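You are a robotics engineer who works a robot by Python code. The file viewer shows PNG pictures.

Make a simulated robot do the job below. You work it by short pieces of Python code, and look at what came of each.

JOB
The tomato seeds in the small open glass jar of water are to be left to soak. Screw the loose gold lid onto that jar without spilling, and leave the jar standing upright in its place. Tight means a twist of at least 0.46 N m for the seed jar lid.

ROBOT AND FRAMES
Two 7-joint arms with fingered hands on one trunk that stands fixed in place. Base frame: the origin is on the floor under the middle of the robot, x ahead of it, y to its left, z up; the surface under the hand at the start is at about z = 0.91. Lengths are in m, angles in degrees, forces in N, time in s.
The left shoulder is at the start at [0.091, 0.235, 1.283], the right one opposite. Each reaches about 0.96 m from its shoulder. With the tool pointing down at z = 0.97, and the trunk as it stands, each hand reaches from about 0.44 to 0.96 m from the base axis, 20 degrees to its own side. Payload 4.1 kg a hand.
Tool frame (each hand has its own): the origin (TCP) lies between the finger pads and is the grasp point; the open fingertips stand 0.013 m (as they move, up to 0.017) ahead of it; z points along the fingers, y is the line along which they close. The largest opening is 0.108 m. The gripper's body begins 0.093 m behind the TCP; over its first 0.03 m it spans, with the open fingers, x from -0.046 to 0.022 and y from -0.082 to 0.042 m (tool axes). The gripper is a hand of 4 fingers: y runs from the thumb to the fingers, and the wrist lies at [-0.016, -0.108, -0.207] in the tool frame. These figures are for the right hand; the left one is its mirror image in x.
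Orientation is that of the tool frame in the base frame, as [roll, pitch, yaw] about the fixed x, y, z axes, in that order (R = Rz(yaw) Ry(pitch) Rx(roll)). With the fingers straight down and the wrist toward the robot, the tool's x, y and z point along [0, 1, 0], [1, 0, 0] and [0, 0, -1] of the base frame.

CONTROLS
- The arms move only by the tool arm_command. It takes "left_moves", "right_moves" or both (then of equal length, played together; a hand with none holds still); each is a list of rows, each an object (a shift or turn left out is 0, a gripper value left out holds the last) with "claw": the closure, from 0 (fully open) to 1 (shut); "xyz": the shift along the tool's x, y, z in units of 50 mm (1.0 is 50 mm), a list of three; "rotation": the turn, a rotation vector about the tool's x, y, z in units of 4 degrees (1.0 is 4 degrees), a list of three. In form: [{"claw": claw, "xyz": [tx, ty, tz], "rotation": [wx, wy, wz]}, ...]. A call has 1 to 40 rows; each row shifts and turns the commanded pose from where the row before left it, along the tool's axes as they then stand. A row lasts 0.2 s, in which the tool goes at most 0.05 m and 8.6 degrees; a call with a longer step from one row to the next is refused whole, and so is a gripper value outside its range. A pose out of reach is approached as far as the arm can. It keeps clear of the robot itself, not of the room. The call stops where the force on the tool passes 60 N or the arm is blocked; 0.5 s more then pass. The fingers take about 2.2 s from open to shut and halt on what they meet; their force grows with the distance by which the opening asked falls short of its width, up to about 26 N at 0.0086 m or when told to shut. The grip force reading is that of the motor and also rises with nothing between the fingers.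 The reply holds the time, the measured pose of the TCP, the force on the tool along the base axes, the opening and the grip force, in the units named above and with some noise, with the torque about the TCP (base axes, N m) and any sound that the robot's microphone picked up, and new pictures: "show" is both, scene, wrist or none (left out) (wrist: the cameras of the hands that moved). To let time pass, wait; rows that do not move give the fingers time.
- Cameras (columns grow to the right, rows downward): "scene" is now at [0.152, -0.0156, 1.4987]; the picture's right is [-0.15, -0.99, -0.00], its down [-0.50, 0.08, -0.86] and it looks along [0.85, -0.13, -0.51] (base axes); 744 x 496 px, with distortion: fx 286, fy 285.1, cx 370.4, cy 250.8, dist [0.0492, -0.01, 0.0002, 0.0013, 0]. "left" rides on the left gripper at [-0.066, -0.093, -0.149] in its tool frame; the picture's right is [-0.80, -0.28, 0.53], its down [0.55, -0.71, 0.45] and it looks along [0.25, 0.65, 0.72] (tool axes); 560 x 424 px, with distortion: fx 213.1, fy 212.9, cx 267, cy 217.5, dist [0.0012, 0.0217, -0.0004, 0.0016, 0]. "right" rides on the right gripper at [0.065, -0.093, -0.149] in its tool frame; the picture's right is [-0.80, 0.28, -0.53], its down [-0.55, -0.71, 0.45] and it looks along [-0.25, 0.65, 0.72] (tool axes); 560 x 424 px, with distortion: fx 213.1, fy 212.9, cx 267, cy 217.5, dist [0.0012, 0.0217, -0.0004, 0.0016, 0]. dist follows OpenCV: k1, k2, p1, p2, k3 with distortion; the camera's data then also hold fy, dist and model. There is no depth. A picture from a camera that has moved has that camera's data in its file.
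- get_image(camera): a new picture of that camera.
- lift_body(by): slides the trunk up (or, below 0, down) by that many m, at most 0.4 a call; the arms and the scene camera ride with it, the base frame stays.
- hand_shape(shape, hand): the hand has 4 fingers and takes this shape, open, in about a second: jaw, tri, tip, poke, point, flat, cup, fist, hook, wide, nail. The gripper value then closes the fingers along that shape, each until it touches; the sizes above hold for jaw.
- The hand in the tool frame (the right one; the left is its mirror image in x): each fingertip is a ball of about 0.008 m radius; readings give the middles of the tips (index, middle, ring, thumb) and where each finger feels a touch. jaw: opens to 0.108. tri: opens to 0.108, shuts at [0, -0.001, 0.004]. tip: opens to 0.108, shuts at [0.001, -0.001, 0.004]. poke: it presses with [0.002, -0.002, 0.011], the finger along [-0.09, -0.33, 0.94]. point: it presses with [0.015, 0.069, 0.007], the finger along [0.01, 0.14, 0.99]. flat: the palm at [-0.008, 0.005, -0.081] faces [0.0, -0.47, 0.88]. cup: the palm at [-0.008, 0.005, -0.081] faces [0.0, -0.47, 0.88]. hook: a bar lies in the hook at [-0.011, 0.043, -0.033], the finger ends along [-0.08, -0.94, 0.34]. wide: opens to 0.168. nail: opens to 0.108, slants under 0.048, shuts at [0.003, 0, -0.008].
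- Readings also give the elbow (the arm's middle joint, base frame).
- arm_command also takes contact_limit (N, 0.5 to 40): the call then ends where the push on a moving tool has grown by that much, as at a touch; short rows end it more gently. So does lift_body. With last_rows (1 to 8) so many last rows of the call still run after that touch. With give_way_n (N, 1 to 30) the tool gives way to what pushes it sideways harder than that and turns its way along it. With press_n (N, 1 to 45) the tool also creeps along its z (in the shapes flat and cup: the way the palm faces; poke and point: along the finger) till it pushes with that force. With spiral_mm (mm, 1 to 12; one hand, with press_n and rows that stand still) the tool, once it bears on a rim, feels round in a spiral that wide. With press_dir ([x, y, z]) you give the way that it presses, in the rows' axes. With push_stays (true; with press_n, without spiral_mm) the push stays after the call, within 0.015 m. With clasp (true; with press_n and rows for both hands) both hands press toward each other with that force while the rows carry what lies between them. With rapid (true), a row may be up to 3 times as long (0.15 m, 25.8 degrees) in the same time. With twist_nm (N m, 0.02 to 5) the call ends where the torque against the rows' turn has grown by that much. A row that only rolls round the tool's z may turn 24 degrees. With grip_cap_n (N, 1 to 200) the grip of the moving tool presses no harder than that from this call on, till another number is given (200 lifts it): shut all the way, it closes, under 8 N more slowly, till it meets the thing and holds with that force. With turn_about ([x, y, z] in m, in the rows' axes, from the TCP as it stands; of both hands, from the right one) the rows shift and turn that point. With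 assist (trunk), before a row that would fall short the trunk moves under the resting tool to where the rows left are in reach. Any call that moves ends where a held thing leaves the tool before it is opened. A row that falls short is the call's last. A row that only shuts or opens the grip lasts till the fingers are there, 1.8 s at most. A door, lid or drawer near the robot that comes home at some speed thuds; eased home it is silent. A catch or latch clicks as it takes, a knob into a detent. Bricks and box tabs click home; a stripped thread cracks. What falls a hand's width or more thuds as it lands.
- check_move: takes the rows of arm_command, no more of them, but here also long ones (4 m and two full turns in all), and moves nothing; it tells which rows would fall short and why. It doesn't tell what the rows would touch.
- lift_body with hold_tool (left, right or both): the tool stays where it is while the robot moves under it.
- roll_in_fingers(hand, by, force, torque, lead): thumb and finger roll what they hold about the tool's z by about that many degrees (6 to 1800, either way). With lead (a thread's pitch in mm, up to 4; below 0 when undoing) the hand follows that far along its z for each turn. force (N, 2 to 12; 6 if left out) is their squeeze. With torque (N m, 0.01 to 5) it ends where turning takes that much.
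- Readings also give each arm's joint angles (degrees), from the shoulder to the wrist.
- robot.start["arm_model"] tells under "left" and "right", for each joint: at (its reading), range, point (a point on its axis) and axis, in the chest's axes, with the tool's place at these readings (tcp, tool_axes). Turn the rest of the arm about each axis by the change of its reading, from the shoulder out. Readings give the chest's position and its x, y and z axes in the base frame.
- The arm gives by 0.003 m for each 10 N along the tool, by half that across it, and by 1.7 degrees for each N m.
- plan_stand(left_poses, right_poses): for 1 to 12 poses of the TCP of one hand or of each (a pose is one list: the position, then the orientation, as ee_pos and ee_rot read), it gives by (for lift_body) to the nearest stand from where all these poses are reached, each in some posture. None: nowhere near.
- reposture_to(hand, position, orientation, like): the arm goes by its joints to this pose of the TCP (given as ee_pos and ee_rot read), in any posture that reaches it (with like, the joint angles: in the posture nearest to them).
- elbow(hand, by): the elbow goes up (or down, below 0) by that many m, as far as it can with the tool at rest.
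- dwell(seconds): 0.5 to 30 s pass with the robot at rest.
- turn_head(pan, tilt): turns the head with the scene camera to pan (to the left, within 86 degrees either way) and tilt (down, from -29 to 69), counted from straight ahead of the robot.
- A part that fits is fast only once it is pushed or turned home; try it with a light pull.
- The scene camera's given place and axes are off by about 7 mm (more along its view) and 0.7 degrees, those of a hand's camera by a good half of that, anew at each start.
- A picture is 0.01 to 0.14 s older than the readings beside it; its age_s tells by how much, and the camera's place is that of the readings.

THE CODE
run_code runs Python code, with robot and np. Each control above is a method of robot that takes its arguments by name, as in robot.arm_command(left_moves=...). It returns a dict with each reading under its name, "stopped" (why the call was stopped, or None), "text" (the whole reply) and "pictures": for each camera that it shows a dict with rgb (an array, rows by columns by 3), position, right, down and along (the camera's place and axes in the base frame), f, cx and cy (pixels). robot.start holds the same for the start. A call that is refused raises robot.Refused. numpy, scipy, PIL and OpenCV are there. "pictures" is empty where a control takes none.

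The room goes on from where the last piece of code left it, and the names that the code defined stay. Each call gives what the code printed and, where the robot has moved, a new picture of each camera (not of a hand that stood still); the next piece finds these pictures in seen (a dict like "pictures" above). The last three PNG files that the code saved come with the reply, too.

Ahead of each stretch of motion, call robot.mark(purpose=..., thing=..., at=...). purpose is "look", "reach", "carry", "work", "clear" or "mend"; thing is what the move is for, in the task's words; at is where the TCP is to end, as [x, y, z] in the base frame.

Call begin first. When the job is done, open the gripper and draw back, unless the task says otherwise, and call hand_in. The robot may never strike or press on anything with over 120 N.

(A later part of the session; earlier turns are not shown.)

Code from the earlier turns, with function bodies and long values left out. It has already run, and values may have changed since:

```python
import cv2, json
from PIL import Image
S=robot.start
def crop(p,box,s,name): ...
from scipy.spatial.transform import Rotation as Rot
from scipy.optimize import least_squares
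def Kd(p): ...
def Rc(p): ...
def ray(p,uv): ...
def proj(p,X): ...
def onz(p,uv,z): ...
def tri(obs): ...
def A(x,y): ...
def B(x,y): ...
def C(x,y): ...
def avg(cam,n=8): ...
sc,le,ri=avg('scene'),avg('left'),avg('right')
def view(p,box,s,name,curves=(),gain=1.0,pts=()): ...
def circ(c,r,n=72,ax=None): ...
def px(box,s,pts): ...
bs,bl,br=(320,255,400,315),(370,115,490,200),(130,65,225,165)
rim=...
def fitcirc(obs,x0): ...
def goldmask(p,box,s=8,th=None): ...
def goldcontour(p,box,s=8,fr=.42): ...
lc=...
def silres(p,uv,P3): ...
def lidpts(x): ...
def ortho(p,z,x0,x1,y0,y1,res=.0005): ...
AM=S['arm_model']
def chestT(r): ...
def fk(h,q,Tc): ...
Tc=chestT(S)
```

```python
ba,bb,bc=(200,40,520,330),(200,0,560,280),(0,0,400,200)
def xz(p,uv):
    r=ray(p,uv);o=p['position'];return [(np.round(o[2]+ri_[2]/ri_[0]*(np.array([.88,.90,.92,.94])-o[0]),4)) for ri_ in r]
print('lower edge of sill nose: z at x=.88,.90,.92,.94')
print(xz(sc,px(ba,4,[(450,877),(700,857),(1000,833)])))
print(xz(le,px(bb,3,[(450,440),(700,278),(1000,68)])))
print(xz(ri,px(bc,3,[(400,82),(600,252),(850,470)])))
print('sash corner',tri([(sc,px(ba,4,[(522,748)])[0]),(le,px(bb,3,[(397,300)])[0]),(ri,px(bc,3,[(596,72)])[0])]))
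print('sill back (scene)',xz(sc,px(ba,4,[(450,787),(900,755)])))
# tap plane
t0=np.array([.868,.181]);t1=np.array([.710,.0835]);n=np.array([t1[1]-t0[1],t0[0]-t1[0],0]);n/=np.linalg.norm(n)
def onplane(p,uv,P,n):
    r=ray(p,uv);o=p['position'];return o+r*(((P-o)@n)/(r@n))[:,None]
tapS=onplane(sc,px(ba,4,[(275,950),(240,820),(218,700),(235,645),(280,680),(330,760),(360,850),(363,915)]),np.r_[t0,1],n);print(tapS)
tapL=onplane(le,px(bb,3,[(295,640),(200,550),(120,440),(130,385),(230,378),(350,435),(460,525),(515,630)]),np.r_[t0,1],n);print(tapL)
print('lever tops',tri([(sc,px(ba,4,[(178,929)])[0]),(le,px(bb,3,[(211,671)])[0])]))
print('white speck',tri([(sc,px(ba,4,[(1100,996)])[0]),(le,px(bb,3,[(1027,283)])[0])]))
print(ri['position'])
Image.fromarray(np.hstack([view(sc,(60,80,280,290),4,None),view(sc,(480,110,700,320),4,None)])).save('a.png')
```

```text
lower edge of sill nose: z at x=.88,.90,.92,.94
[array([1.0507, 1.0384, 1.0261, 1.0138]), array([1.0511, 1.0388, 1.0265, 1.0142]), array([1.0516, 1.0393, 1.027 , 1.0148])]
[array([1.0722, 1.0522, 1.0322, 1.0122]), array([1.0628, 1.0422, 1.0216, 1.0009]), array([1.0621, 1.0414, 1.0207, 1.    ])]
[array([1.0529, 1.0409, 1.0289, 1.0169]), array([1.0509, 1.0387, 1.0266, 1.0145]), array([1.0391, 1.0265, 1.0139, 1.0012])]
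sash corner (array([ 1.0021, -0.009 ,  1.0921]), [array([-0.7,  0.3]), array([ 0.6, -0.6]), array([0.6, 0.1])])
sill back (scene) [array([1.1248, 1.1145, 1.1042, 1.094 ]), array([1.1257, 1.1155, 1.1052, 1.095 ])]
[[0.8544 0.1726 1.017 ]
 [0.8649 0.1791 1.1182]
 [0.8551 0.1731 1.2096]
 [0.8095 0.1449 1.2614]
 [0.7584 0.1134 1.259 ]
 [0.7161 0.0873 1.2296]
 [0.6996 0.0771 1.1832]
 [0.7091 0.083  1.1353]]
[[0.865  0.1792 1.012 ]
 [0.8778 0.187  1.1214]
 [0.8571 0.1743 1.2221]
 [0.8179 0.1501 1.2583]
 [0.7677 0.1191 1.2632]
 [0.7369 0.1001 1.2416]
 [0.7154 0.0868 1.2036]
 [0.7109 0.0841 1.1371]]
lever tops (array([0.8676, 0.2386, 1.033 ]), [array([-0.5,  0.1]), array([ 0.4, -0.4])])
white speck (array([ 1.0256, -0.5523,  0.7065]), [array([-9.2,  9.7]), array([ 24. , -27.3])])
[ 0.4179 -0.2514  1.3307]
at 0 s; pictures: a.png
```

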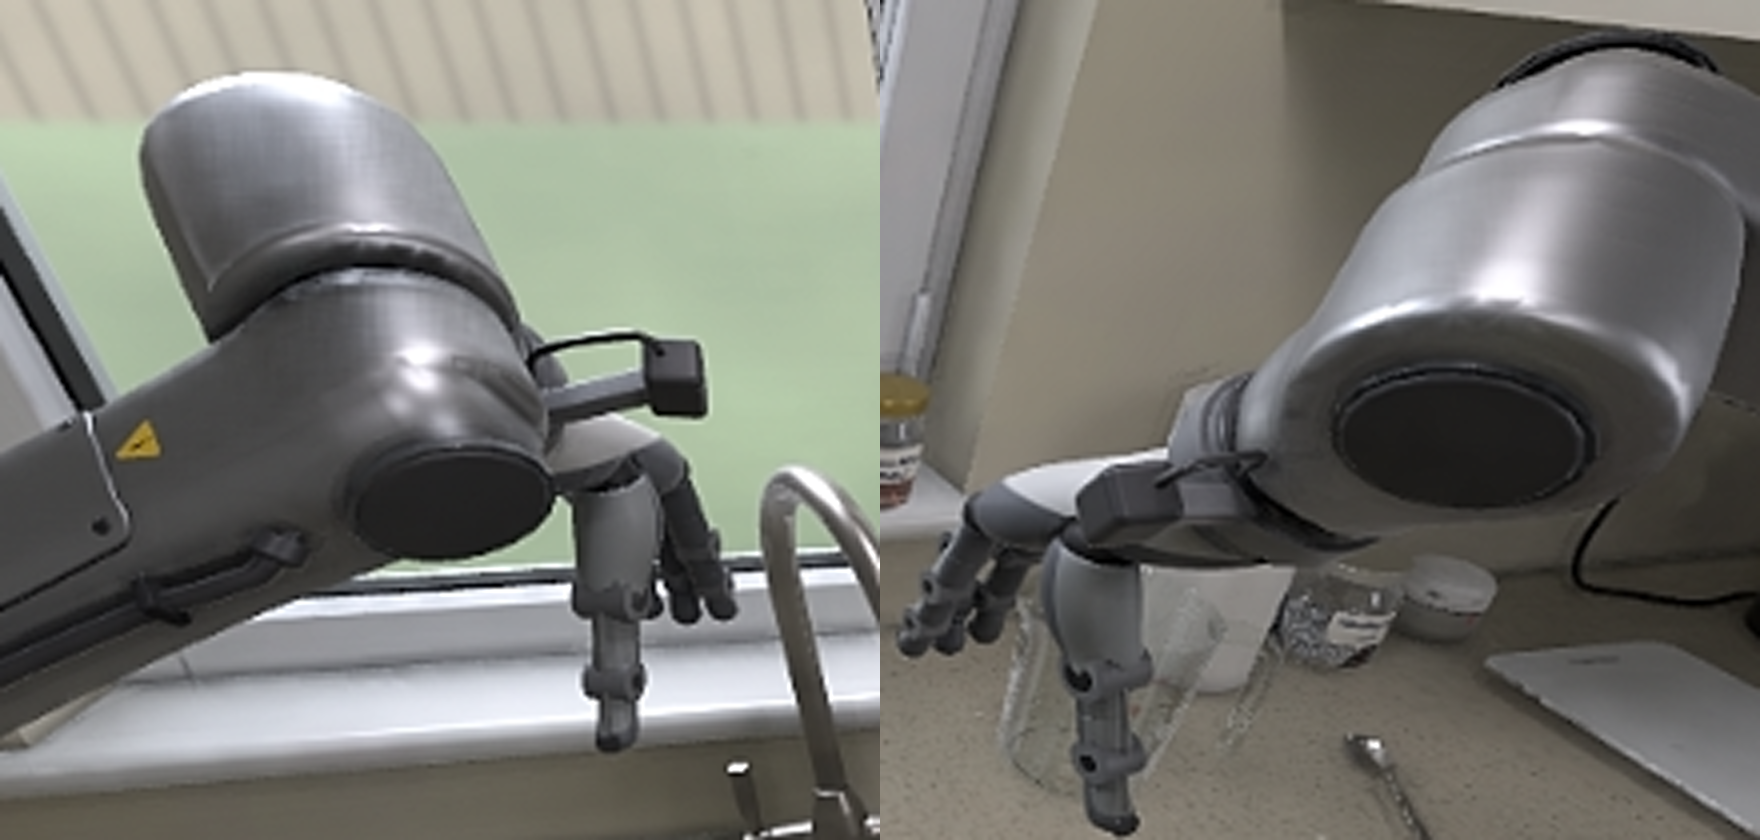

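```python
ZC=.923
im=ortho(sc,ZC,.3,1.0,-.8,.45,.001)
for y in np.arange(-.8,.45,.1): cv2.line(im,(int((.45-y)*1000),0),(int((.45-y)*1000),699),(255,255,0),1);cv2.putText(im,'%.1f'%y,(int((.45-y)*1000)+2,12),0,.45,(255,0,0),1)
for x in np.arange(.3,1.0,.1): cv2.line(im,(0,int((1-x)*1000)),(1249,int((1-x)*1000)),(255,255,0),1);cv2.putText(im,'%.1f'%x,(2,int((1-x)*1000)-2),0,.45,(255,0,0),1)
Image.fromarray(im).save('a.png')
print('cabinet back corner',onplane(sc,np.array([[582,108.],[583,108]]),np.array([.94,0,0]),np.array([1.,0,0]))[0])
cb=onplane(sc,np.array([[582,108.],[583,108]]),np.array([.94,0,0]),np.array([1.,0,0]))[0]
print('front',onz(sc,[703,119],cb[2]))
def Rdown(yaw): return Rot.from_euler('xyz',[180,0,yaw],degrees=True).as_matrix()
def Rside(psi,p):
    a,b=np.radians([psi,p]);z=np.array([np.cos(a)*np.cos(b),np.sin(a)*np.cos(b),-np.sin(b)]);y=np.array([-np.sin(a),np.cos(a),0]);return np.c_[np.cross(y,z),y,z]
def pose(r,h): return np.array(r[h+'_ee_pos']),Rot.from_euler('xyz',r[h+'_ee_rot'],degrees=True).as_matrix()
def rows_from(p0,R0,poses,claws=None):
    out=[]
    for i,(p,R) in enumerate(poses):
        d={'xyz':(R0.T@(p-p0)/.05).tolist(),'rotation':(Rot.from_matrix(R0.T@R).as_rotvec(degrees=True)/4).tolist()}
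        if claws is not None and claws[i] is not None: d['claw']=float(claws[i])
        out.append(d);p0,R0=p,R
    return out
def eul(R): return Rot.from_matrix(R).as_euler('xyz',degrees=True)
pr,Rr=pose(S,'right');pl,Rl=pose(S,'left')
for W in ([.70,-.25],[.64,-.25]):
  for y0 in (180,210,240):
    ps=[(np.array([.855,-.149,.94]),Rdown(75)),(np.r_[W,1.1],Rdown(150)),(np.r_[W,1.012],Rdown(y0))]+[(np.r_[W,1.012],Rdown(y)) for y in range(y0-30,-61,-30)]
    r=robot.check_move(right_moves=rows_from(pr,Rr,ps));print(W,y0,r['text'])
```

```text
cabinet back corner [ 0.94   -0.7115  1.4251]
front [ 0.6601 -0.7173  1.4251]
[0.7, -0.25] 180 right hand would fall short: row 2, 3, 4, 5 (row 2: joint 7 at its end (1 is at the shoulder); short by 0.118 m and 36.0 degrees; another posture of the arm reaches the last pose; with assist the robot looks for a place from which the rows are in reach)
right fingertips at the last pose, as now bent (base frame): [[0.65, -0.287, 1.009], [0.639, -0.271, 1.009], [0.63, -0.256, 1.013], [0.747, -0.213, 1.011]]
[0.7, -0.25] 210 right hand would fall short: row 2, 3, 4, 5, 6 (row 2: joint 7 at its end (1 is at the shoulder); short by 0.118 m and 36.0 degrees; another posture of the arm reaches the last pose; with assist the robot looks for a place from which the rows are in reach)
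right fingertips at the last pose, as now bent (base frame): [[0.65, -0.287, 1.009], [0.639, -0.271, 1.009], [0.63, -0.256, 1.013], [0.747, -0.213, 1.011]]
[0.7, -0.25] 240 right hand would fall short: row 2, 3, 4, 5, 6, 7 (row 2: joint 7 at its end (1 is at the shoulder); short by 0.118 m and 36.0 degrees; another posture of the arm reaches the last pose; with assist the robot looks for a place from which the rows are in reach)
right fingertips at the last pose, as now bent (base frame): [[0.65, -0.287, 1.009], [0.639, -0.271, 1.009], [0.63, -0.256, 1.013], [0.747, -0.213, 1.011]]
[0.64, -0.25] 180 right hand would fall short: row 2, 3, 4, 5 (row 2: joint 7 at its end (1 is at the shoulder); short by 0.123 m and 32.0 degrees; another posture of the arm reaches the last pose; with assist the robot looks for a place from which the rows are in reach)
right fingertips at the last pose, as now bent (base frame): [[0.59, -0.287, 1.009], [0.58, -0.271, 1.009], [0.571, -0.256, 1.013], [0.688, -0.213, 1.011]]
[0.64, -0.25] 210 right hand would fall short: row 2, 3, 4, 5, 6 (row 2: joint 7 at its end (1 is at the shoulder); short by 0.123 m and 32.0 degrees; another posture of the arm reaches the last pose; with assist the robot looks for a place from which the rows are in reach)
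right fingertips at the last pose, as now bent (base frame): [[0.59, -0.287, 1.009], [0.58, -0.271, 1.009], [0.571, -0.256, 1.013], [0.688, -0.213, 1.011]]
[0.64, -0.25] 240 right hand would fall short: row 2, 3, 4, 5, 6, 7 (row 2: joint 7 at its end (1 is at the shoulder); short by 0.123 m and 32.0 degrees; another posture of the arm reaches the last pose; with assist the robot looks for a place from which the rows are in reach)
right fingertips at the last pose, as now bent (base frame): [[0.59, -0.287, 1.009], [0.58, -0.271, 1.009], [0.571, -0.256, 1.013], [0.688, -0.213, 1.011]]
at 0 s; pictures: scene, a.png
```

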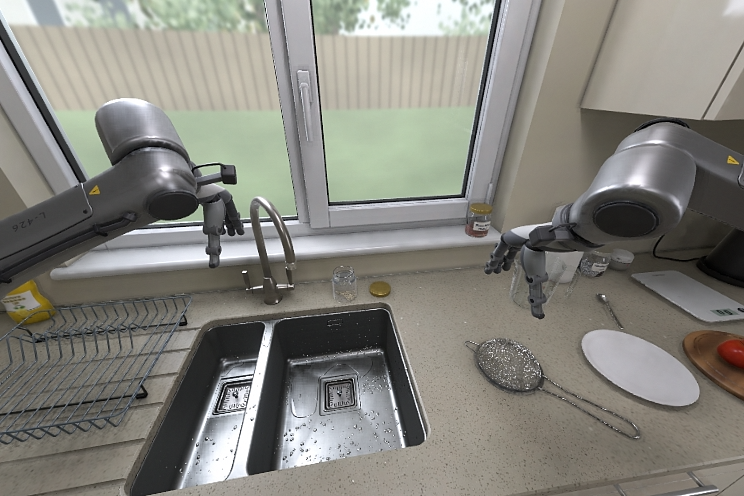

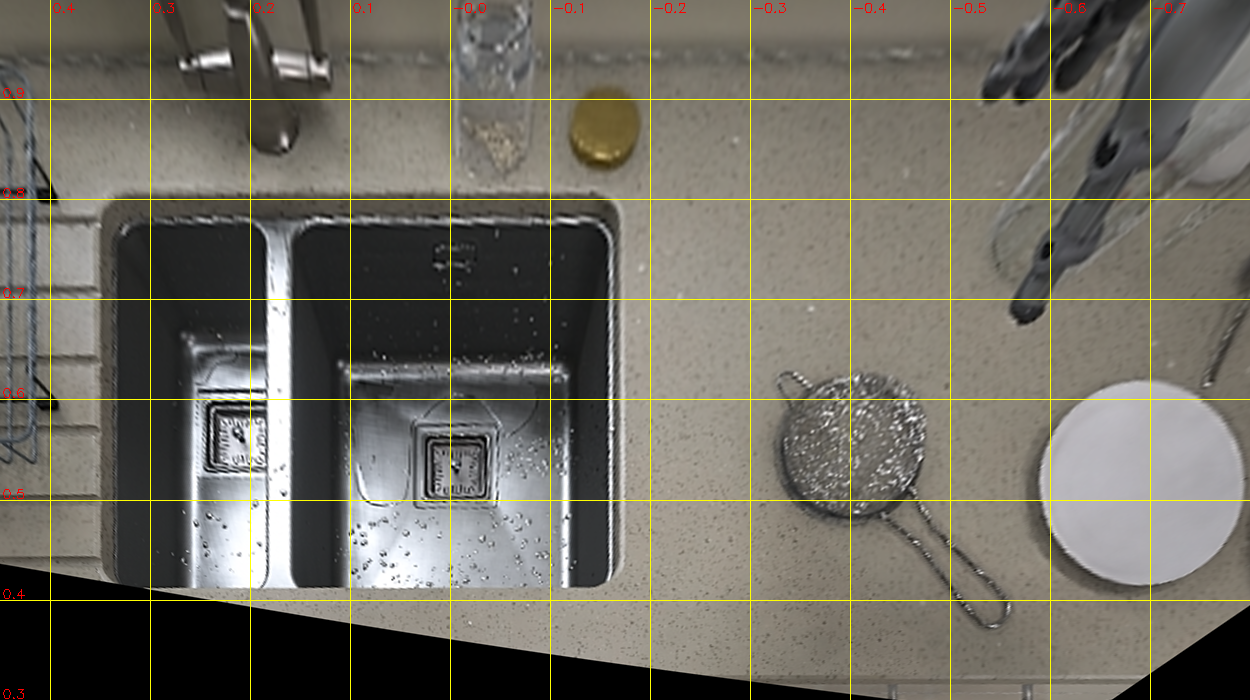

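```python
def ik(h,p,R,q0,Tc,w=0.02):
    rg=np.array(AM[h]['range'])
    q0=np.clip(q0,rg[:,0]+.1,rg[:,1]-.1)
    def f(q):
        a,b,_,_=fk(h,q,Tc)
        return np.r_[(a-p)*1000,Rot.from_matrix(b.T@R).as_rotvec(degrees=True)*3,(q-q0)*w]
    r=least_squares(f,q0,bounds=(rg[:,0],rg[:,1]));return r.x,np.linalg.norm(r.fun[:6])
for W in ([.70,-.24],[.62,-.24]):
    q=np.array(S['right_joint angles'])
    q,e=ik('right',np.array([.855,-.149,.94]),Rdown(75),q,Tc);print('lid',q.round(),round(e,1))
    for y in range(120,-181,-30):
        q,e=ik('right',np.r_[W,1.012],Rdown(y),q,Tc);print(W,y,q.round(),round(e,1),fk('right',q,Tc)[2][3].round(2))
q=np.array(S['left_joint angles'])
for p,R in [([.62,.14,1.1],Rside(-30,45)),([.852,-.038,.965],Rside(-35,20)),([.70,-.24,.965],Rside(-35,20)),([.70,-.24,.965],Rside(-60,20))]:
    q,e=ik('left',np.array(p),R,q,Tc);print(p,q.round(),round(e,1),fk('left',q,Tc)[2][3].round(2))
for W in ([.70,-.24],[.62,-.24]):
    ps=[(np.array([.855,-.149,.94]),Rdown(75)),(np.r_[W,1.1],Rdown(100))]+[(np.r_[W,1.012],Rdown(y)) for y in range(110,-161,-15)]
    r=robot.check_move(right_moves=rows_from(pr,Rr,ps));print(W,r['text'])
ps=[(np.array([.62,.12,1.05]),Rside(-35,25)),(np.array([.852,-.038,.965]),Rside(-35,20)),(np.array([.70,-.24,.965]),Rside(-50,20))]
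print(robot.check_move(left_moves=rows_from(pl,Rl,ps)))
```

```text
lid [  69.   25.  -45.   42. -145.   64. -136.] 0.0
[0.7, -0.24] 120 [  76.   66.  -83.   85.  -90.   39. -172.] 5.1 [ 0.36 -0.51  1.3 ]
[0.7, -0.24] 90 [  79.   63.  -81.   91. -116.   54. -124.] 0.0 [ 0.38 -0.49  1.31]
[0.7, -0.24] 60 [  82.   57.  -82.   90. -123.   75.  -92.] 0.0 [ 0.41 -0.45  1.31]
[0.7, -0.24] 30 [  84.   48.  -82.   80. -120.   93.  -70.] 0.0 [ 0.43 -0.41  1.31]
[0.7, -0.24] 0 [  84.   41.  -80.   65. -114.  107.  -52.] 0.0 [ 0.45 -0.36  1.29]
[0.7, -0.24] -30 [  83.   33.  -79.   46. -106.  115.  -35.] 0.0 [ 0.47 -0.32  1.27]
[0.7, -0.24] -60 [ 87.  27. -99.  24. -78. 115. -20.] 0.0 [ 0.47 -0.27  1.28]
[0.7, -0.24] -90 [  88.   23. -147.   12.  -18.  115.   -3.] 1.6 [ 0.47 -0.26  1.26]
[0.7, -0.24] -120 [  88.   30. -140.   20.   -8.  107.   26.] 0.0 [ 0.47 -0.3   1.27]
[0.7, -0.24] -150 [  93.   42. -136.   45.   -2.   82.   50.] 0.0 [ 0.45 -0.37  1.33]
[0.7, -0.24] -180 [  97.   52. -136.   66.    3.   56.   70.] 0.0 [ 0.42 -0.42  1.37]
lid [  69.   25.  -45.   42. -145.   64. -136.] 0.0
[0.62, -0.24] 120 [  44.   63.  -36.  101. -110.   64. -170.] 0.0 [ 0.3  -0.54  1.18]
[0.62, -0.24] 90 [  46.   58.  -34.  109. -131.   81. -132.] 0.0 [ 0.32 -0.52  1.16]
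[0.62, -0.24] 60 [  50.   51.  -36.  109. -144.  104. -105.] 0.0 [ 0.35 -0.48  1.15]
[0.62, -0.24] 30 [  63.   50.  -53.  100. -136.  115.  -72.] 0.0 [ 0.4  -0.45  1.21]
[0.62, -0.24] 0 [  77.   47.  -73.   86. -115.  115.  -41.] 0.0 [ 0.43 -0.41  1.27]
[0.62, -0.24] -30 [ 82.  44. -83.  71. -96. 115. -18.] 0.0 [ 0.45 -0.38  1.29]
[0.62, -0.24] -60 [ 82.  42. -85.  59. -81. 115.   3.] 0.0 [ 0.45 -0.37  1.28]
[0.62, -0.24] -90 [ 78.  43. -81.  53. -69. 113.  26.] 0.0 [ 0.44 -0.39  1.26]
[0.62, -0.24] -120 [ 74.  48. -77.  56. -59. 103.  52.] 0.0 [ 0.42 -0.42  1.25]
[0.62, -0.24] -150 [ 69.  56. -73.  65. -54.  86.  78.] 0.0 [ 0.39 -0.47  1.24]
[0.62, -0.24] -180 [ 65.  64. -71.  78. -55.  64. 105.] 0.0 [ 0.35 -0.52  1.25]
[0.62, 0.14, 1.1] [  42.   33.  -47.  131.    0. -115.  132.] 0.0 [0.35 0.39 1.04]
[0.852, -0.038, 0.965] [ 53.  10. -64.  57. -26. -55. 172.] 0.0 [0.4  0.23 1.05]
[0.7, -0.24, 0.965] [ 50. -12. -69.  56. -33. -75. 172.] 0.0 [0.34 0.09 1.03]
[0.7, -0.24, 0.965] [ 51.   4. -73.  70. -27. -52. 166.] 0.0 [0.38 0.19 1.03]
[0.7, -0.24] every row is in reach
right fingertips at the last pose, as now bent (base frame): [[0.669, -0.185, 1.009], [0.686, -0.177, 1.009], [0.703, -0.171, 1.013], [0.726, -0.294, 1.011]]
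[0.62, -0.24] every row is in reach
right fingertips at the last pose, as now bent (base frame): [[0.589, -0.185, 1.009], [0.606, -0.177, 1.009], [0.623, -0.171, 1.013], [0.646, -0.294, 1.011]]
{'stopped': None, 'text': 'every row is in reach\nleft fingertips at the last pose, as now bent (base frame): [[0.749, -0.205, 0.973], [0.745, -0.2, 0.956], [0.74, -0.192, 0.94], [0.651, -0.277, 0.959]]', 'every row is in reach': '', 'left fingertips at the last pose, as now bent (base frame)': [[0.749, -0.205, 0.973], [0.745, -0.2, 0.956], [0.74, -0.192, 0.94], [0.651, -0.277, 0.959]], 'pictures': {}}
at 0 s; pictures: scene
```

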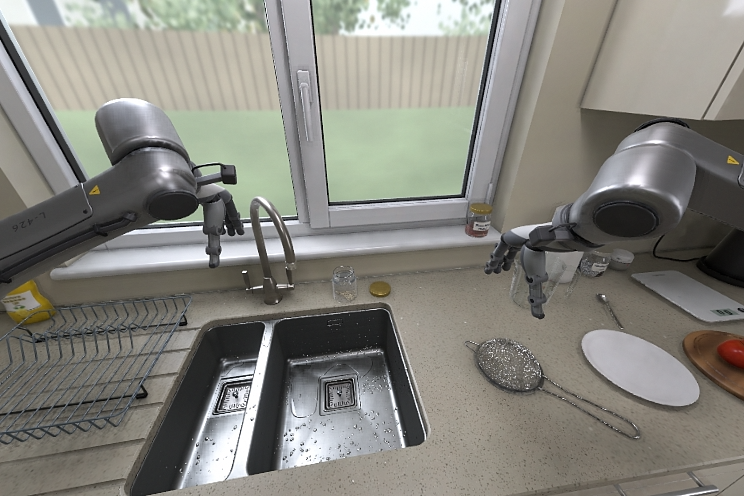

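```python
def ik_e(h,p,R,q0,Tc,ez):
    def f(q):
        a,b,pts,_=fk(h,q,Tc)
        return np.r_[(a-p)*1000,Rot.from_matrix(b.T@R).as_rotvec(degrees=True)*3,(pts[3][2]-ez)*100]
    r=least_squares(f,q0);return r.x,np.linalg.norm(r.fun)
q0=np.array([53,10,-64,57,-26,-55,172.])
for P in ([.852,-.038,.965],[.65,-.24,.965]):
  for psi,pt in [(-25,20),(-35,20),(-50,20),(-65,20),(-35,30),(-50,30)]:
    s=''
    for ez in (1.05,1.12,1.2):
        q,e=ik_e('left',np.array(P),Rside(psi,pt),q0,Tc,ez); s+=f' | {q.round().astype(int)} {e:.0f}'
    print(P,psi,pt,s)
```

```text
[0.852, -0.038, 0.965] -25 20  | [ 54   5 -62  51 -27 -64 174] 0 | [ 67  11 -92  56  -3 -70 191] 0 | [  82   11 -120   61   18  -69  210] 0
[0.852, -0.038, 0.965] -35 20  | [ 53  11 -64  57 -26 -55 173] 0 | [ 66  17 -91  61  -9 -60 190] 0 | [  80   17 -117   64    6  -61  210] 0
[0.852, -0.038, 0.965] -50 20  | [ 51  17 -62  60 -26 -37 168] 0 | [ 64  23 -88  61 -20 -41 191] 0 | [  78   23 -116   63  -12  -45  215] 0
[0.852, -0.038, 0.965] -65 20  | [ 50  18 -57  56 -23 -15 158] 0 | [ 62  25 -83  52 -44 -17 206] 0 | [  77   26 -114   52  -45  -25  239] 0
[0.852, -0.038, 0.965] -35 30  | [ 53   8 -57  59 -17 -60 154] 0 | [ 65  16 -83  63  -1 -63 173] 0 | [  79   18 -109   67   14  -61  192] 0
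[0.852, -0.038, 0.965] -50 30  | [ 52  14 -57  64 -11 -44 144] 0 | [ 63  22 -82  66  -4 -45 167] 0 | [  77   24 -107   67    1  -44  191] 0
[0.65, -0.24, 0.965] -25 20  | [ 56 -14 -83  58 -19 -95 182] 0 | [  72  -11 -101   64    8  -99  198] 0 | [  88  -12 -118   70   32  -96  215] 0
[0.65, -0.24, 0.965] -35 20  | [ 57  -6 -85  68 -18 -89 181] 0 | [  71   -4 -101   73    1  -93  196] 0 | [  86   -6 -117   77   21  -91  213] 0
[0.65, -0.24, 0.965] -50 20  | [ 56   3 -86  77 -21 -75 177] 0 | [  69    5 -101   80   -9  -79  192] 0 | [  84    3 -117   83    5  -80  209] 0
[0.65, -0.24, 0.965] -65 20  | [ 55  10 -83  81 -24 -56 173] 0 | [ 68  12 -99  82 -18 -61 190] 0 | [  82   10 -116   84  -10  -64  208] 0
[0.65, -0.24, 0.965] -35 30  | [ 56  -8 -79  70 -14 -91 168] 0 | [ 70  -4 -95  75   6 -94 184] 0 | [  85   -4 -109   78   25  -90  200] 0
[0.65, -0.24, 0.965] -50 30  | [ 56   1 -80  79 -13 -78 163] 0 | [ 69   5 -95  82  -1 -80 178] 0 | [  83    4 -110   85   12  -79  195] 0
at 0 s; pictures: none, as the robot has not moved
```

```python
def links(h,q,Tc):
    p,R,pts,ax=fk(h,q,Tc)
    # point of joint5 axis nearest to joint6 axis
    A_=np.c_[ax[4],-ax[5]];t=np.linalg.lstsq(A_,pts[5]-pts[4],rcond=None)[0];w5=pts[4]+ax[4]*t[0]
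    A_=np.c_[ax[4],-ax[3]];t=np.linalg.lstsq(A_,pts[3]-pts[4],rcond=None)[0];e5=pts[4]+ax[4]*t[0]
    return dict(p=p,R=R,sh=pts[1],el=pts[3],e5=e5,w5=w5,w6=pts[5],w7=pts[6],a6=ax[5],a7=ax[6],a4=ax[3])
L=links('left',S['left_joint angles'],Tc);print(L)
def seg(a,b,n=20): return np.linspace(a,b,n)
a6=(L['w5']-L['w6']);a6/=np.linalg.norm(a6)
view(sc,(0,80,280,290),4,'a.png',curves=[seg(L['e5'],L['w5']),seg(L['w5'],L['w6']),seg(L['w6'],L['w7']),circ(L['w5']+a6*.04,.025,ax=a6),circ(L['w6']-a6*.04,.042,ax=a6),circ((L['w5']+L['w6'])/2,.045,ax=a6)])
def Rs(psi,p,roll=0): return Rside(psi,p)@Rot.from_euler('z',roll,degrees=True).as_matrix()
def ik_7(h,p,R,q0,Tc,j7):
    def f(q):
        a,b,pts,_=fk(h,q,Tc)
        return np.r_[(a-p)*1000,Rot.from_matrix(b.T@R).as_rotvec(degrees=True)*3,(q[6]-j7)]
    r=least_squares(f,q0);return r.x,np.linalg.norm(r.fun)
for P in ([.852,-.038,.965],[.66,-.23,.965]):
  for a in [(-35,20,0),(-50,20,0),(-65,20,0),(-50,15,0),(-50,25,0),(-50,20,7),(-50,20,-7)]:
    q,e=ik_7('left',np.array(P),Rs(*a),q0,Tc,168);L=links('left',q,Tc)
    print(P,a,q.round(),'el',L['el'].round(3),'e5',L['e5'].round(3),'w5',L['w5'].round(3),'w6',L['w6'].round(3))
```

```text
{'p': array([0.6681, 0.1901, 1.2278]), 'R': array([[ 0.001 ,  1.    ,  0.0034],
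       [ 1.    , -0.001 ,  0.0003],
       [ 0.0003,  0.0034, -1.    ]]), 'sh': array([0.0916, 0.2347, 1.2831]), 'el': array([0.3985, 0.4658, 1.2773]), 'e5': array([0.4282, 0.4756, 1.2808]), 'w5': array([0.512 , 0.1789, 1.3986]), 'w6': array([0.5592, 0.2064, 1.4344]), 'w7': array([0.5924, 0.2063, 1.3906]), 'a6': array([-0.7224, -0.4217, -0.548 ]), 'a7': array([-0.6045,  0.0003,  0.7966]), 'a4': array([ 0.214 , -0.3076, -0.9271])}
[0.852, -0.038, 0.965] (-35, 20, 0) [ 50.   8. -57.  56. -30. -53. 168.] el [0.386 0.221 1.035] e5 [0.402 0.239 1.013] w5 [ 0.608 -0.013  0.958] w6 [ 0.626 -0.012  1.021]
[0.852, -0.038, 0.965] (-50, 20, 0) [ 51.  16. -62.  60. -26. -37. 168.] el [0.396 0.273 1.049] e5 [0.412 0.293 1.031] w5 [0.623 0.05  0.958] w6 [0.641 0.046 1.021]
[0.852, -0.038, 0.965] (-65, 20, 0) [ 52.  20. -62.  55. -28. -15. 168.] el [0.401 0.294 1.062] e5 [0.416 0.317 1.046] w5 [0.654 0.106 0.958] w6 [0.669 0.098 1.021]
[0.852, -0.038, 0.965] (-50, 15, 0) [ 45.  10. -48.  55. -41. -29. 168.] el [0.369 0.246 1.015] e5 [0.38  0.264 0.991] w5 [0.624 0.048 0.939] w6 [0.638 0.049 1.003]
[0.852, -0.038, 0.965] (-50, 25, 0) [ 57.  20. -73.  63. -14. -42. 168.] el [0.418 0.286 1.086] e5 [0.439 0.306 1.073] w5 [0.623 0.049 0.977] w6 [0.644 0.041 1.038]
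[0.852, -0.038, 0.965] (-50, 20, 7) [ 49.  15. -58.  57. -37. -32. 168.] el [0.388 0.268 1.038] e5 [0.402 0.289 1.019] w5 [0.628 0.06  0.945] w6 [0.64  0.051 1.008]
[0.852, -0.038, 0.965] (-50, 20, -7) [ 53.  17. -64.  62. -17. -40. 168.] el [0.402 0.274 1.058] e5 [0.42  0.294 1.041] w5 [0.62  0.04  0.972] w6 [0.643 0.041 1.033]
[0.66, -0.23, 0.965] (-35, 20, 0) [ 45. -10. -69.  65. -37. -80. 168.] el [0.323 0.111 1.   ] e5 [0.342 0.116 0.975] w5 [ 0.416 -0.205  0.958] w6 [ 0.434 -0.204  1.021]
[0.66, -0.23, 0.965] (-50, 20, 0) [ 48.   1. -76.  76. -29. -70. 168.] el [0.361 0.177 1.013] e5 [0.383 0.182 0.991] w5 [ 0.431 -0.142  0.958] w6 [ 0.449 -0.146  1.021]
[0.66, -0.23, 0.965] (-65, 20, 0) [ 51.  10. -78.  80. -26. -53. 168.] el [0.385 0.228 1.033] e5 [0.409 0.235 1.013] w5 [ 0.462 -0.086  0.958] w6 [ 0.477 -0.094  1.021]
[0.66, -0.23, 0.965] (-50, 15, 0) [ 41.  -2. -68.  72. -41. -62. 168.] el [0.325 0.167 0.982] e5 [0.343 0.174 0.957] w5 [ 0.432 -0.144  0.939] w6 [ 0.446 -0.143  1.003]
[0.66, -0.23, 0.965] (-50, 25, 0) [ 55.   3. -81.  79. -18. -75. 168.] el [0.388 0.179 1.044] e5 [0.413 0.183 1.025] w5 [ 0.431 -0.143  0.977] w6 [ 0.452 -0.151  1.038]
[0.66, -0.23, 0.965] (-50, 20, 7) [ 50.   3. -79.  75. -32. -68. 168.] el [0.369 0.184 1.02 ] e5 [0.392 0.191 0.999] w5 [ 0.436 -0.132  0.945] w6 [ 0.448 -0.141  1.008]
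[0.66, -0.23, 0.965] (-50, 20, -7) [ 47.  -0. -72.  77. -26. -71. 168.] el [0.353 0.169 1.007] e5 [0.374 0.173 0.984] w5 [ 0.428 -0.152  0.972] w6 [ 0.451 -0.151  1.033]
at 0 s; pictures: a.png
```

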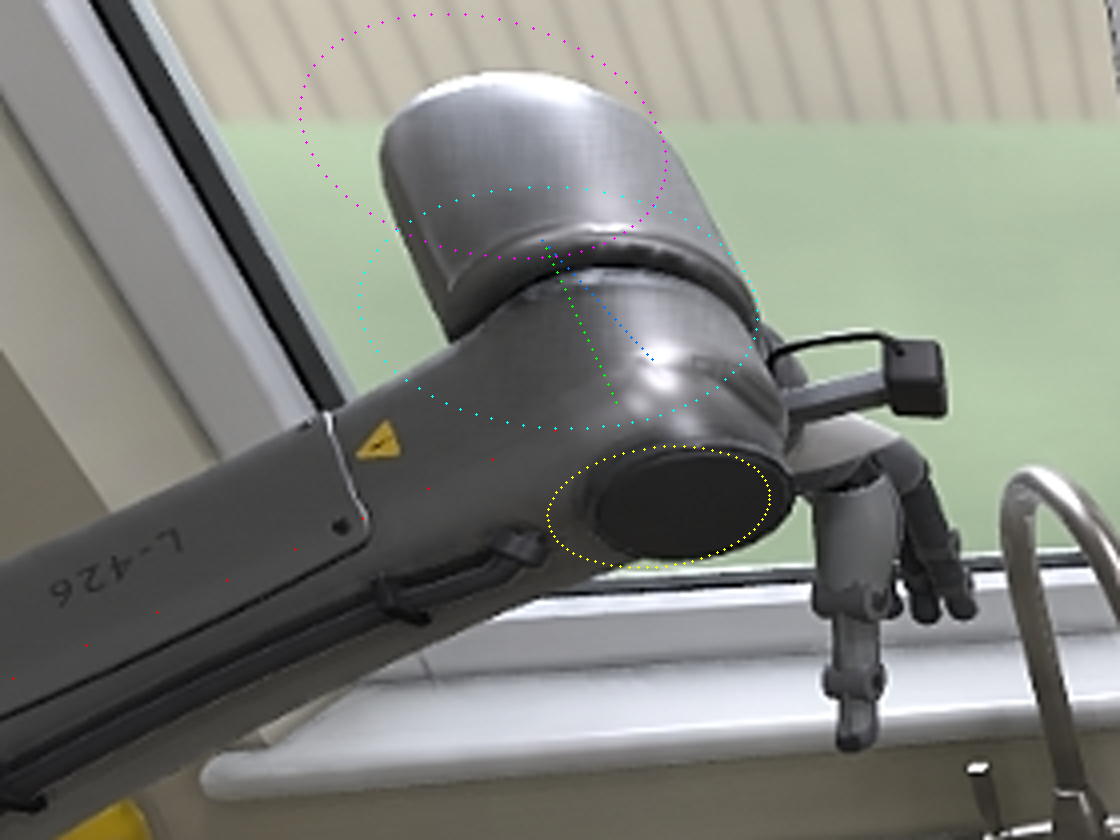

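```python
from scipy.interpolate import CubicSpline
from scipy.spatial.transform import RotationSpline, Slerp
def path(way,n,ts=None,ramp=.3):
    """way: list of (p,R) incl. start; smooth spline, n rows, eased ends"""
    P=np.array([w[0] for w in way]);Rs_=Rot.from_matrix([w[1] for w in way])
    rv=(Rs_[0].inv()*Rs_).as_rotvec()
    if ts is None:
        d=np.linalg.norm(np.diff(P,axis=0),axis=1)+.15*np.linalg.norm(np.diff(rv,axis=0),axis=1);ts=np.r_[0,np.cumsum(d)]/d.sum()
    cs=CubicSpline(ts,np.c_[P,rv],bc_type='natural')
    t=(np.arange(n)+.5)/n;v=np.minimum(1,np.minimum(t,1-t)/ramp);v=np.sin(v*np.pi/2);s=np.cumsum(v)/v.sum()
    return [(c[:3],(Rs_[0]*Rot.from_rotvec(c[3:])).as_matrix()) for c in cs(s)]
def handpts(h):
    o=[]
    def cap(a,b,r,n=5):
        for q in np.linspace(a,b,n): o.append([*q,r])
    for x in (.012,-.01,-.032):
        cap([x,.035,-.078],[x,.066,-.04],.012);cap([x,.066,-.04],[x,.061,.004],.009)
    cap([0,-.035,-.09],[-.005,-.056,-.045],.018);cap([-.005,-.056,-.045],[-.007,-.061,.002],.009)
    for x in (.002,-.028): cap([x,.02,-.085],[x,-.05,-.125],.022)
    cap([-.016,-.055,-.135],[-.016,-.108,-.207],.04)
    o.append([.068,-.10,-.158,.024]);cap([.06,-.095,-.155],[0,-.08,-.165],.012)
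    o=np.array(o)
    if h=='left': o[:,0]*=-1
    return o
def body(h,p,R,q=None,Tc_=None):
    o=handpts(h);o[:,:3]=o[:,:3]@R.T+p
    if q is not None:
        L=links(h,q,Tc if Tc_ is None else Tc_);d=p-L['p']
        e=[np.c_[np.linspace(L['w5'],L['w6'],3)+d,np.full(3,.042)],np.c_[np.linspace(L['e5'],L['w5'],10)+d,np.linspace(.052,.04,10)],np.c_[np.linspace(L['sh'],L['el'],8),np.full(8,.06)]]
        o=np.vstack([o]+e)
    return o
tap=np.vstack([np.linspace(a,b,6) for a,b in zip([[.868,.181,.92],[.868,.181,1.17],[.857,.174,1.222],[.818,.15,1.258],[.768,.119,1.263],[.737,.10,1.242],[.712,.085,1.2]],[[.868,.181,1.17],[.857,.174,1.222],[.818,.15,1.258],[.768,.119,1.263],[.737,.10,1.242],[.712,.085,1.2],[.71,.0835,1.14]])]+[np.linspace([.869,.117,.965],[.868,.119,1.035],5),np.linspace([.869,.117,.965],[.868,.24,.965],6)])
def clear(b):
    t=(np.linalg.norm(b[:,None,:3]-tap[None],axis=2).min(1)-b[:,3]-.013).min()
    sill=(np.hypot(np.minimum(b[:,0]-.915,0),b[:,2]-1.042)-.011-b[:,3]).min()
    m=b[:,0]>.28;cnt=(b[m,2]-b[m,3]-ZC).min()
    return t,sill,cnt
def gap(a,b): return (np.linalg.norm(a[:,None,:3]-b[None,:,:3],axis=2)-a[:,None,3]-b[None,:,3]).min()
def sim(lp,rp,ql,qr,step=1):
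    for i in range(len(lp)):
        ql,el_=ik('left',*lp[i],ql,Tc);qr,er_=ik('right',*rp[i],qr,Tc)
        if i%step==0 or i==len(lp)-1:
            a,b=body('left',*lp[i],ql),body('right',*rp[i],qr)
            print(i,'L',np.round(clear(a),3),ql.round().astype(int),'R',np.round(clear(b),3),qr.round().astype(int),'gap',round(gap(a,b),3),round(el_+er_,1))
    return ql,qr
J=np.array([.852,-.038]);LID=np.array([.860,-.149])
RJ=Rside(-40,23);zh=np.array([np.cos(np.radians(-40)),np.sin(np.radians(-40)),0])
preL=np.r_[J,.992]-zh*.105
lp=path([(pl,Rl),(np.array([.645,.165,1.12]),Slerp([0,1],Rot.from_matrix([Rl,RJ]))(.45).as_matrix()),(np.array([.685,.10,1.03]),Slerp([0,1],Rot.from_matrix([Rl,RJ]))(.85).as_matrix()),(preL,RJ)],20)
preR=np.array([.785,-.142,1.005])
rp=path([(pr,Rr),(np.array([.67,-.19,1.10]),Rdown(84)),(preR,Rdown(80))],20)
sim(lp,rp,np.array(S['left_joint angles']),np.array(S['right_joint angles']))
rl,rr=rows_from(pl,Rl,lp),rows_from(pr,Rr,rp)
print(max(np.linalg.norm(r['rotation'])*4 for r in rl),max(np.linalg.norm(r['xyz'])*50 for r in rl+rr))
print(robot.check_move(left_moves=rl,right_moves=rr)['text'])
```

```text
0 L [0.041 0.233 0.285] [ 72  55 -44 114  60 -97  66] R [0.385 0.346 0.245] [  48   84  -22  121 -104   85 -133] gap 0.352 0.0
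1 L [0.045 0.231 0.278] [ 70  55 -43 116  59 -96  68] R [0.377 0.338 0.242] [  50   82  -23  121 -105   86 -132] gap 0.346 0.0
2 L [0.051 0.228 0.267] [ 67  56 -43 119  57 -95  72] R [0.365 0.327 0.238] [  52   80  -25  120 -107   88 -131] gap 0.332 0.0
3 L [0.059 0.224 0.25 ] [ 63  56 -42 122  53 -93  77] R [0.35  0.312 0.232] [  54   76  -27  118 -110   89 -130] gap 0.315 0.0
4 L [0.069 0.22  0.227] [ 59  56 -41 125  48 -91  83] R [0.333 0.294 0.225] [  56   73  -29  117 -113   91 -129] gap 0.297 0.0
5 L [0.073 0.216 0.201] [ 54  55 -40 127  42 -89  89] R [0.315 0.276 0.217] [  58   69  -31  115 -116   92 -128] gap 0.278 0.0
6 L [0.073 0.212 0.173] [ 49  54 -40 129  36 -87  94] R [0.298 0.256 0.208] [  60   65  -33  112 -118   92 -127] gap 0.261 0.0
7 L [0.071 0.207 0.143] [ 44  52 -40 130  28 -85 100] R [0.283 0.237 0.199] [  61   62  -35  110 -121   92 -126] gap 0.245 0.0
8 L [0.071 0.202 0.11 ] [ 40  49 -41 130  20 -83 105] R [0.261 0.217 0.19 ] [  62   59  -37  107 -123   92 -126] gap 0.23 0.0
9 L [0.073 0.196 0.077] [ 36  45 -41 129  12 -81 109] R [0.238 0.197 0.179] [  63   56  -39  104 -126   91 -126] gap 0.215 0.0
10 L [0.076 0.188 0.047] [ 33  41 -42 126   4 -78 114] R [0.215 0.177 0.168] [  63   54  -40  100 -128   91 -126] gap 0.202 0.0
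11 L [0.08  0.179 0.021] [ 31  37 -43 123  -2 -75 118] R [0.194 0.157 0.155] [  64   51  -41   97 -130   89 -126] gap 0.188 0.0
12 L [ 0.082  0.168 -0.   ] [ 29  33 -44 118  -8 -72 122] R [0.173 0.137 0.142] [  64   48  -42   93 -132   88 -127] gap 0.173 0.0
13 L [ 0.079  0.154 -0.016] [ 29  29 -44 113 -13 -69 126] R [0.155 0.117 0.128] [  65   46  -43   89 -134   86 -127] gap 0.157 0.0
14 L [ 0.073  0.138 -0.025] [ 29  25 -44 107 -17 -66 130] R [0.139 0.098 0.113] [  65   43  -44   85 -136   84 -128] gap 0.139 0.0
15 L [ 0.07   0.121 -0.03 ] [ 30  22 -44 102 -20 -64 133] R [0.126 0.079 0.099] [  65   41  -45   80 -137   82 -129] gap 0.12 0.0
16 L [ 0.059  0.106 -0.031] [ 32  19 -44  96 -23 -61 136] R [0.117 0.062 0.087] [  65   39  -45   76 -138   80 -129] gap 0.104 0.0
17 L [ 0.052  0.095 -0.03 ] [ 33  17 -44  92 -25 -59 139] R [0.11  0.05  0.077] [  66   37  -46   73 -139   79 -130] gap 0.091 0.0
18 L [ 0.049  0.088 -0.029] [ 34  16 -44  89 -26 -58 140] R [0.106 0.042 0.071] [  66   36  -46   71 -140   78 -130] gap 0.083 0.0
19 L [ 0.048  0.086 -0.029] [ 34  15 -44  88 -26 -58 141] R [0.105 0.04  0.069] [  66   36  -46   70 -140   77 -130] gap 0.08 0.0
6.475308111013309 26.313410890719435
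every row is in reach
left fingertips at the last pose, as now bent (base frame): [[0.815, 0.073, 1.0], [0.809, 0.078, 0.983], [0.802, 0.085, 0.968], [0.73, -0.015, 0.986]]
right fingertips at the last pose, as now bent (base frame): [[0.845, -0.143, 1.002], [0.842, -0.162, 1.002], [0.839, -0.18, 1.006], [0.722, -0.138, 1.004]]
at 0 s; pictures: scene
```

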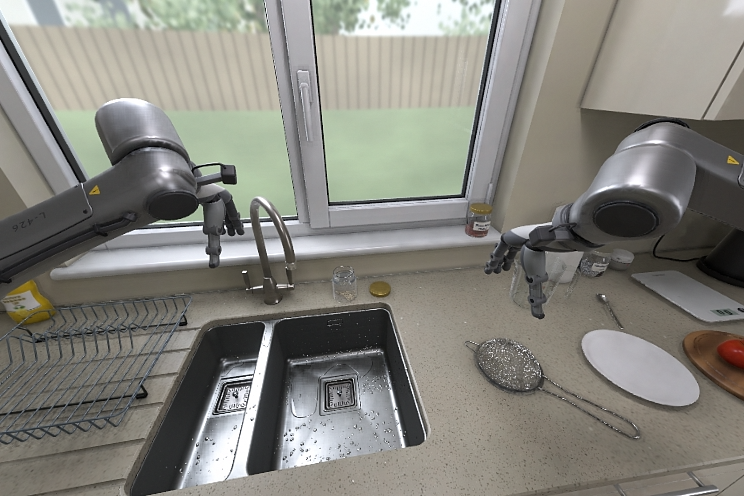

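```python
sl=Slerp([0,1],Rot.from_matrix([Rl,RJ]))
ML=(np.array([.655,.145,1.11]),sl(.55).as_matrix())
lp=path([(pl,Rl),(np.array([.65,.172,1.165]),sl(.27).as_matrix()),ML],14)
rp=path([(pr,Rr),(np.array([.67,-.19,1.10]),Rdown(84)),(preR,Rdown(80))],14)
sim(lp,rp,np.array(S['left_joint angles']),np.array(S['right_joint angles']),3)
CMD={'left':(pl,Rl),'right':(pr,Rr)}
def go(left=None,right=None,lclaw=None,rclaw=None,**kw):
    a={}
    if left is not None: a['left_moves']=rows_from(*CMD['left'],left,lclaw)
    if right is not None: a['right_moves']=rows_from(*CMD['right'],right,rclaw)
    r=robot.arm_command(**a,**kw)
    for h,w in (('left',left),('right',right)):
        if w is not None:
            CMD[h]=w[-1] if not r['stopped'] and not kw.get('press_n') else pose(r,h)
    global last;last=r
    print(r['text']);return r
robot.mark(purpose='reach',thing='loose gold lid',at=[.856,-.149,.94])
r=robot.hand_shape(shape='tri',hand='right');print(r['right_fingertips'],r['right_opening'])
r=go(lp,rp,rclaw=list(np.linspace(0,.14,14)))
```

```text
0 L [0.041 0.234 0.286] [ 72  55 -44 114  61 -97  66] R [0.382 0.343 0.244] [  49   84  -22  121 -104   85 -133] gap 0.351 0.0
3 L [0.053 0.228 0.259] [ 65  56 -42 121  55 -94  75] R [0.32  0.281 0.219] [  58   70  -31  115 -115   91 -128] gap 0.28 0.0
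6 L [0.067 0.221 0.213] [ 57  55 -41 127  45 -90  87] R [0.238 0.197 0.179] [  63   56  -39  104 -126   91 -126] gap 0.214 0.0
9 L [0.063 0.208 0.162] [ 48  52 -41 129  32 -87  98] R [0.15  0.111 0.124] [  65   45  -44   88 -134   86 -127] gap 0.198 0.0
12 L [0.059 0.197 0.117] [ 43  48 -41 129  21 -84 106] R [0.108 0.045 0.073] [  66   37  -46   72 -139   78 -130] gap 0.183 0.0
13 L [0.059 0.197 0.114] [ 42  47 -42 129  20 -84 106] R [0.105 0.04  0.069] [  66   36  -46   70 -140   77 -130] gap 0.182 0.0
[[0.0102, 0.0616, 0.0038], [-0.0104, 0.0623, 0.0046], [-0.0288, -0.0072, -0.0581], [-0.0071, -0.061, 0.0023]] 0.1057
t: 5.0
left_ee_pos: [0.6528, 0.1464, 1.1113]
left_ee_rot: [170.3, 36.5, 111.8]
left_contact_force: [-0.5, 0.6, 0.0]
left_moment: [0.0, -0.01, 0.02]
left_opening: 0.1078
left_finger_force: 0.0
left_shape: jaw
left_fingertips: [[-0.0092, 0.0611, 0.0037], [0.0099, 0.0608, 0.0043], [0.028, 0.0618, 0.0], [0.0075, -0.0605, 0.0019]]
left_joint angles: [42.6, 48.3, -41.8, 130.1, 19.8, -84.5, 106.9]
left_elbow: [0.3315, 0.4807, 1.098]
right_ee_pos: [0.783, -0.141, 1.0052]
right_ee_rot: [179.9, 0.1, 80.2]
right_contact_force: [-0.2, -1.1, -0.5]
right_moment: [0.0, 0.01, 0.0]
right_opening: 0.0932
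right_finger_force: 0.1
right_shape: tri
right_fingertips: [[0.0094, 0.0538, 0.0043], [-0.0086, 0.0543, 0.0051], [-0.0268, -0.0084, -0.0597], [-0.0064, -0.0544, 0.0031]]
right_joint angles: [66.3, 36.9, -46.6, 72.4, -139.3, 78.2, -129.2]
right_elbow: [0.4343, -0.377, 1.1862]
left joints allow a turn about the tool's z of: [360.0, -70.0]
right joints allow a turn about the tool's z of: [80.0, -30.0]
trunk travel left (down, up): [-0.775, 0.165]
chest position: [0.0061, 0.0007, 1.2665]
chest axes: [[1.0, 0.0, -0.0046], [0.0, 1.0, -0.0003], [0.0046, 0.0003, 1.0]]
head pan, tilt: [-8.6, 30.4]
at 5 s; pictures: scene, right, left
```

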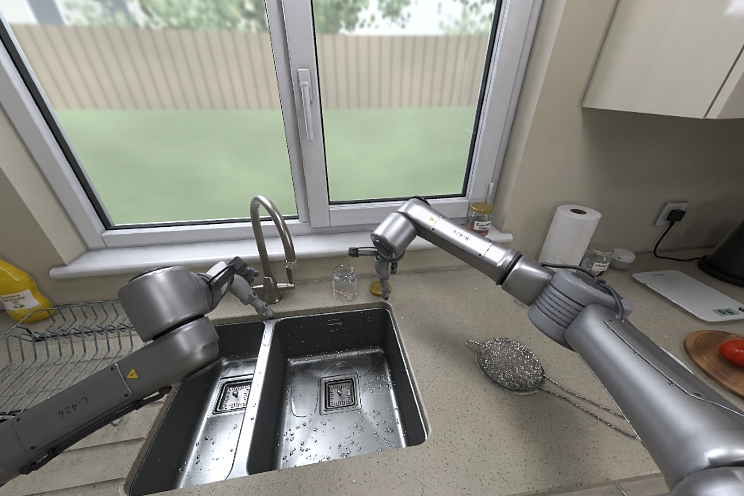

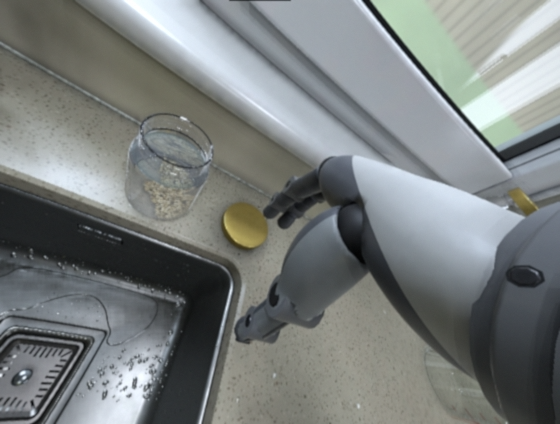

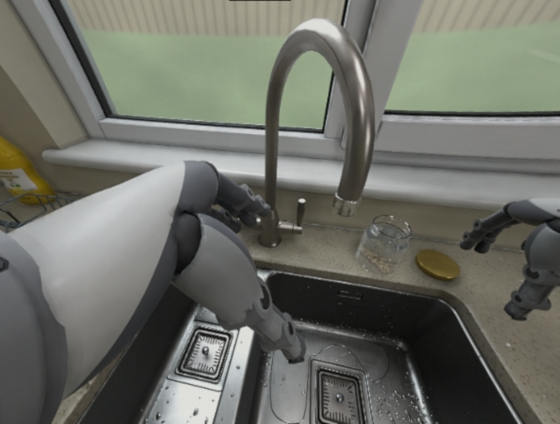

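```python
g=robot.get_image(camera='right');print(g.keys())
V={}
V['s0'],V['l0'],V['r0']=sc,le,ri
V['s1'],V['l1'],V['r1']=avg('scene'),avg('left'),avg('right')
for k in V: print(k,V[k]['position'])
rimc=np.array([.8523,-.0378,1.015]);lidx=np.array([.8599,-.1495,.9373,.0333,.0106])
b1=(110,100,290,260);b2=(340,200,480,295)
view(V['r1'],b1,7,'a.png',gain=1.4)
view(V['l1'],b2,9,'b.png',gain=1.4)
Image.fromarray(np.hstack([view(V['r1'],b1,4,None,curves=[circ(rimc,.03),lidpts(lidx),circ([.8523,-.0378,ZC],.036)]),cv2.resize(view(V['l1'],b2,7,None,curves=[circ(rimc,.03),lidpts(lidx),circ([.8523,-.0378,ZC],.036)]),(943,640))])).save('c.png')
```

```text
dict_keys(['stopped', 'text', 'taken', 'pictures'])
s0 [ 0.152  -0.0156  1.4987]
l0 [0.5791 0.1236 1.3735]
r0 [ 0.4179 -0.2514  1.3307]
s1 [ 0.1531 -0.014   1.496 ]
l1 [0.5358 0.1262 1.2566]
r1 [ 0.7027 -0.0605  1.1547]
at 5 s; pictures: a.png, b.png, c.png
```

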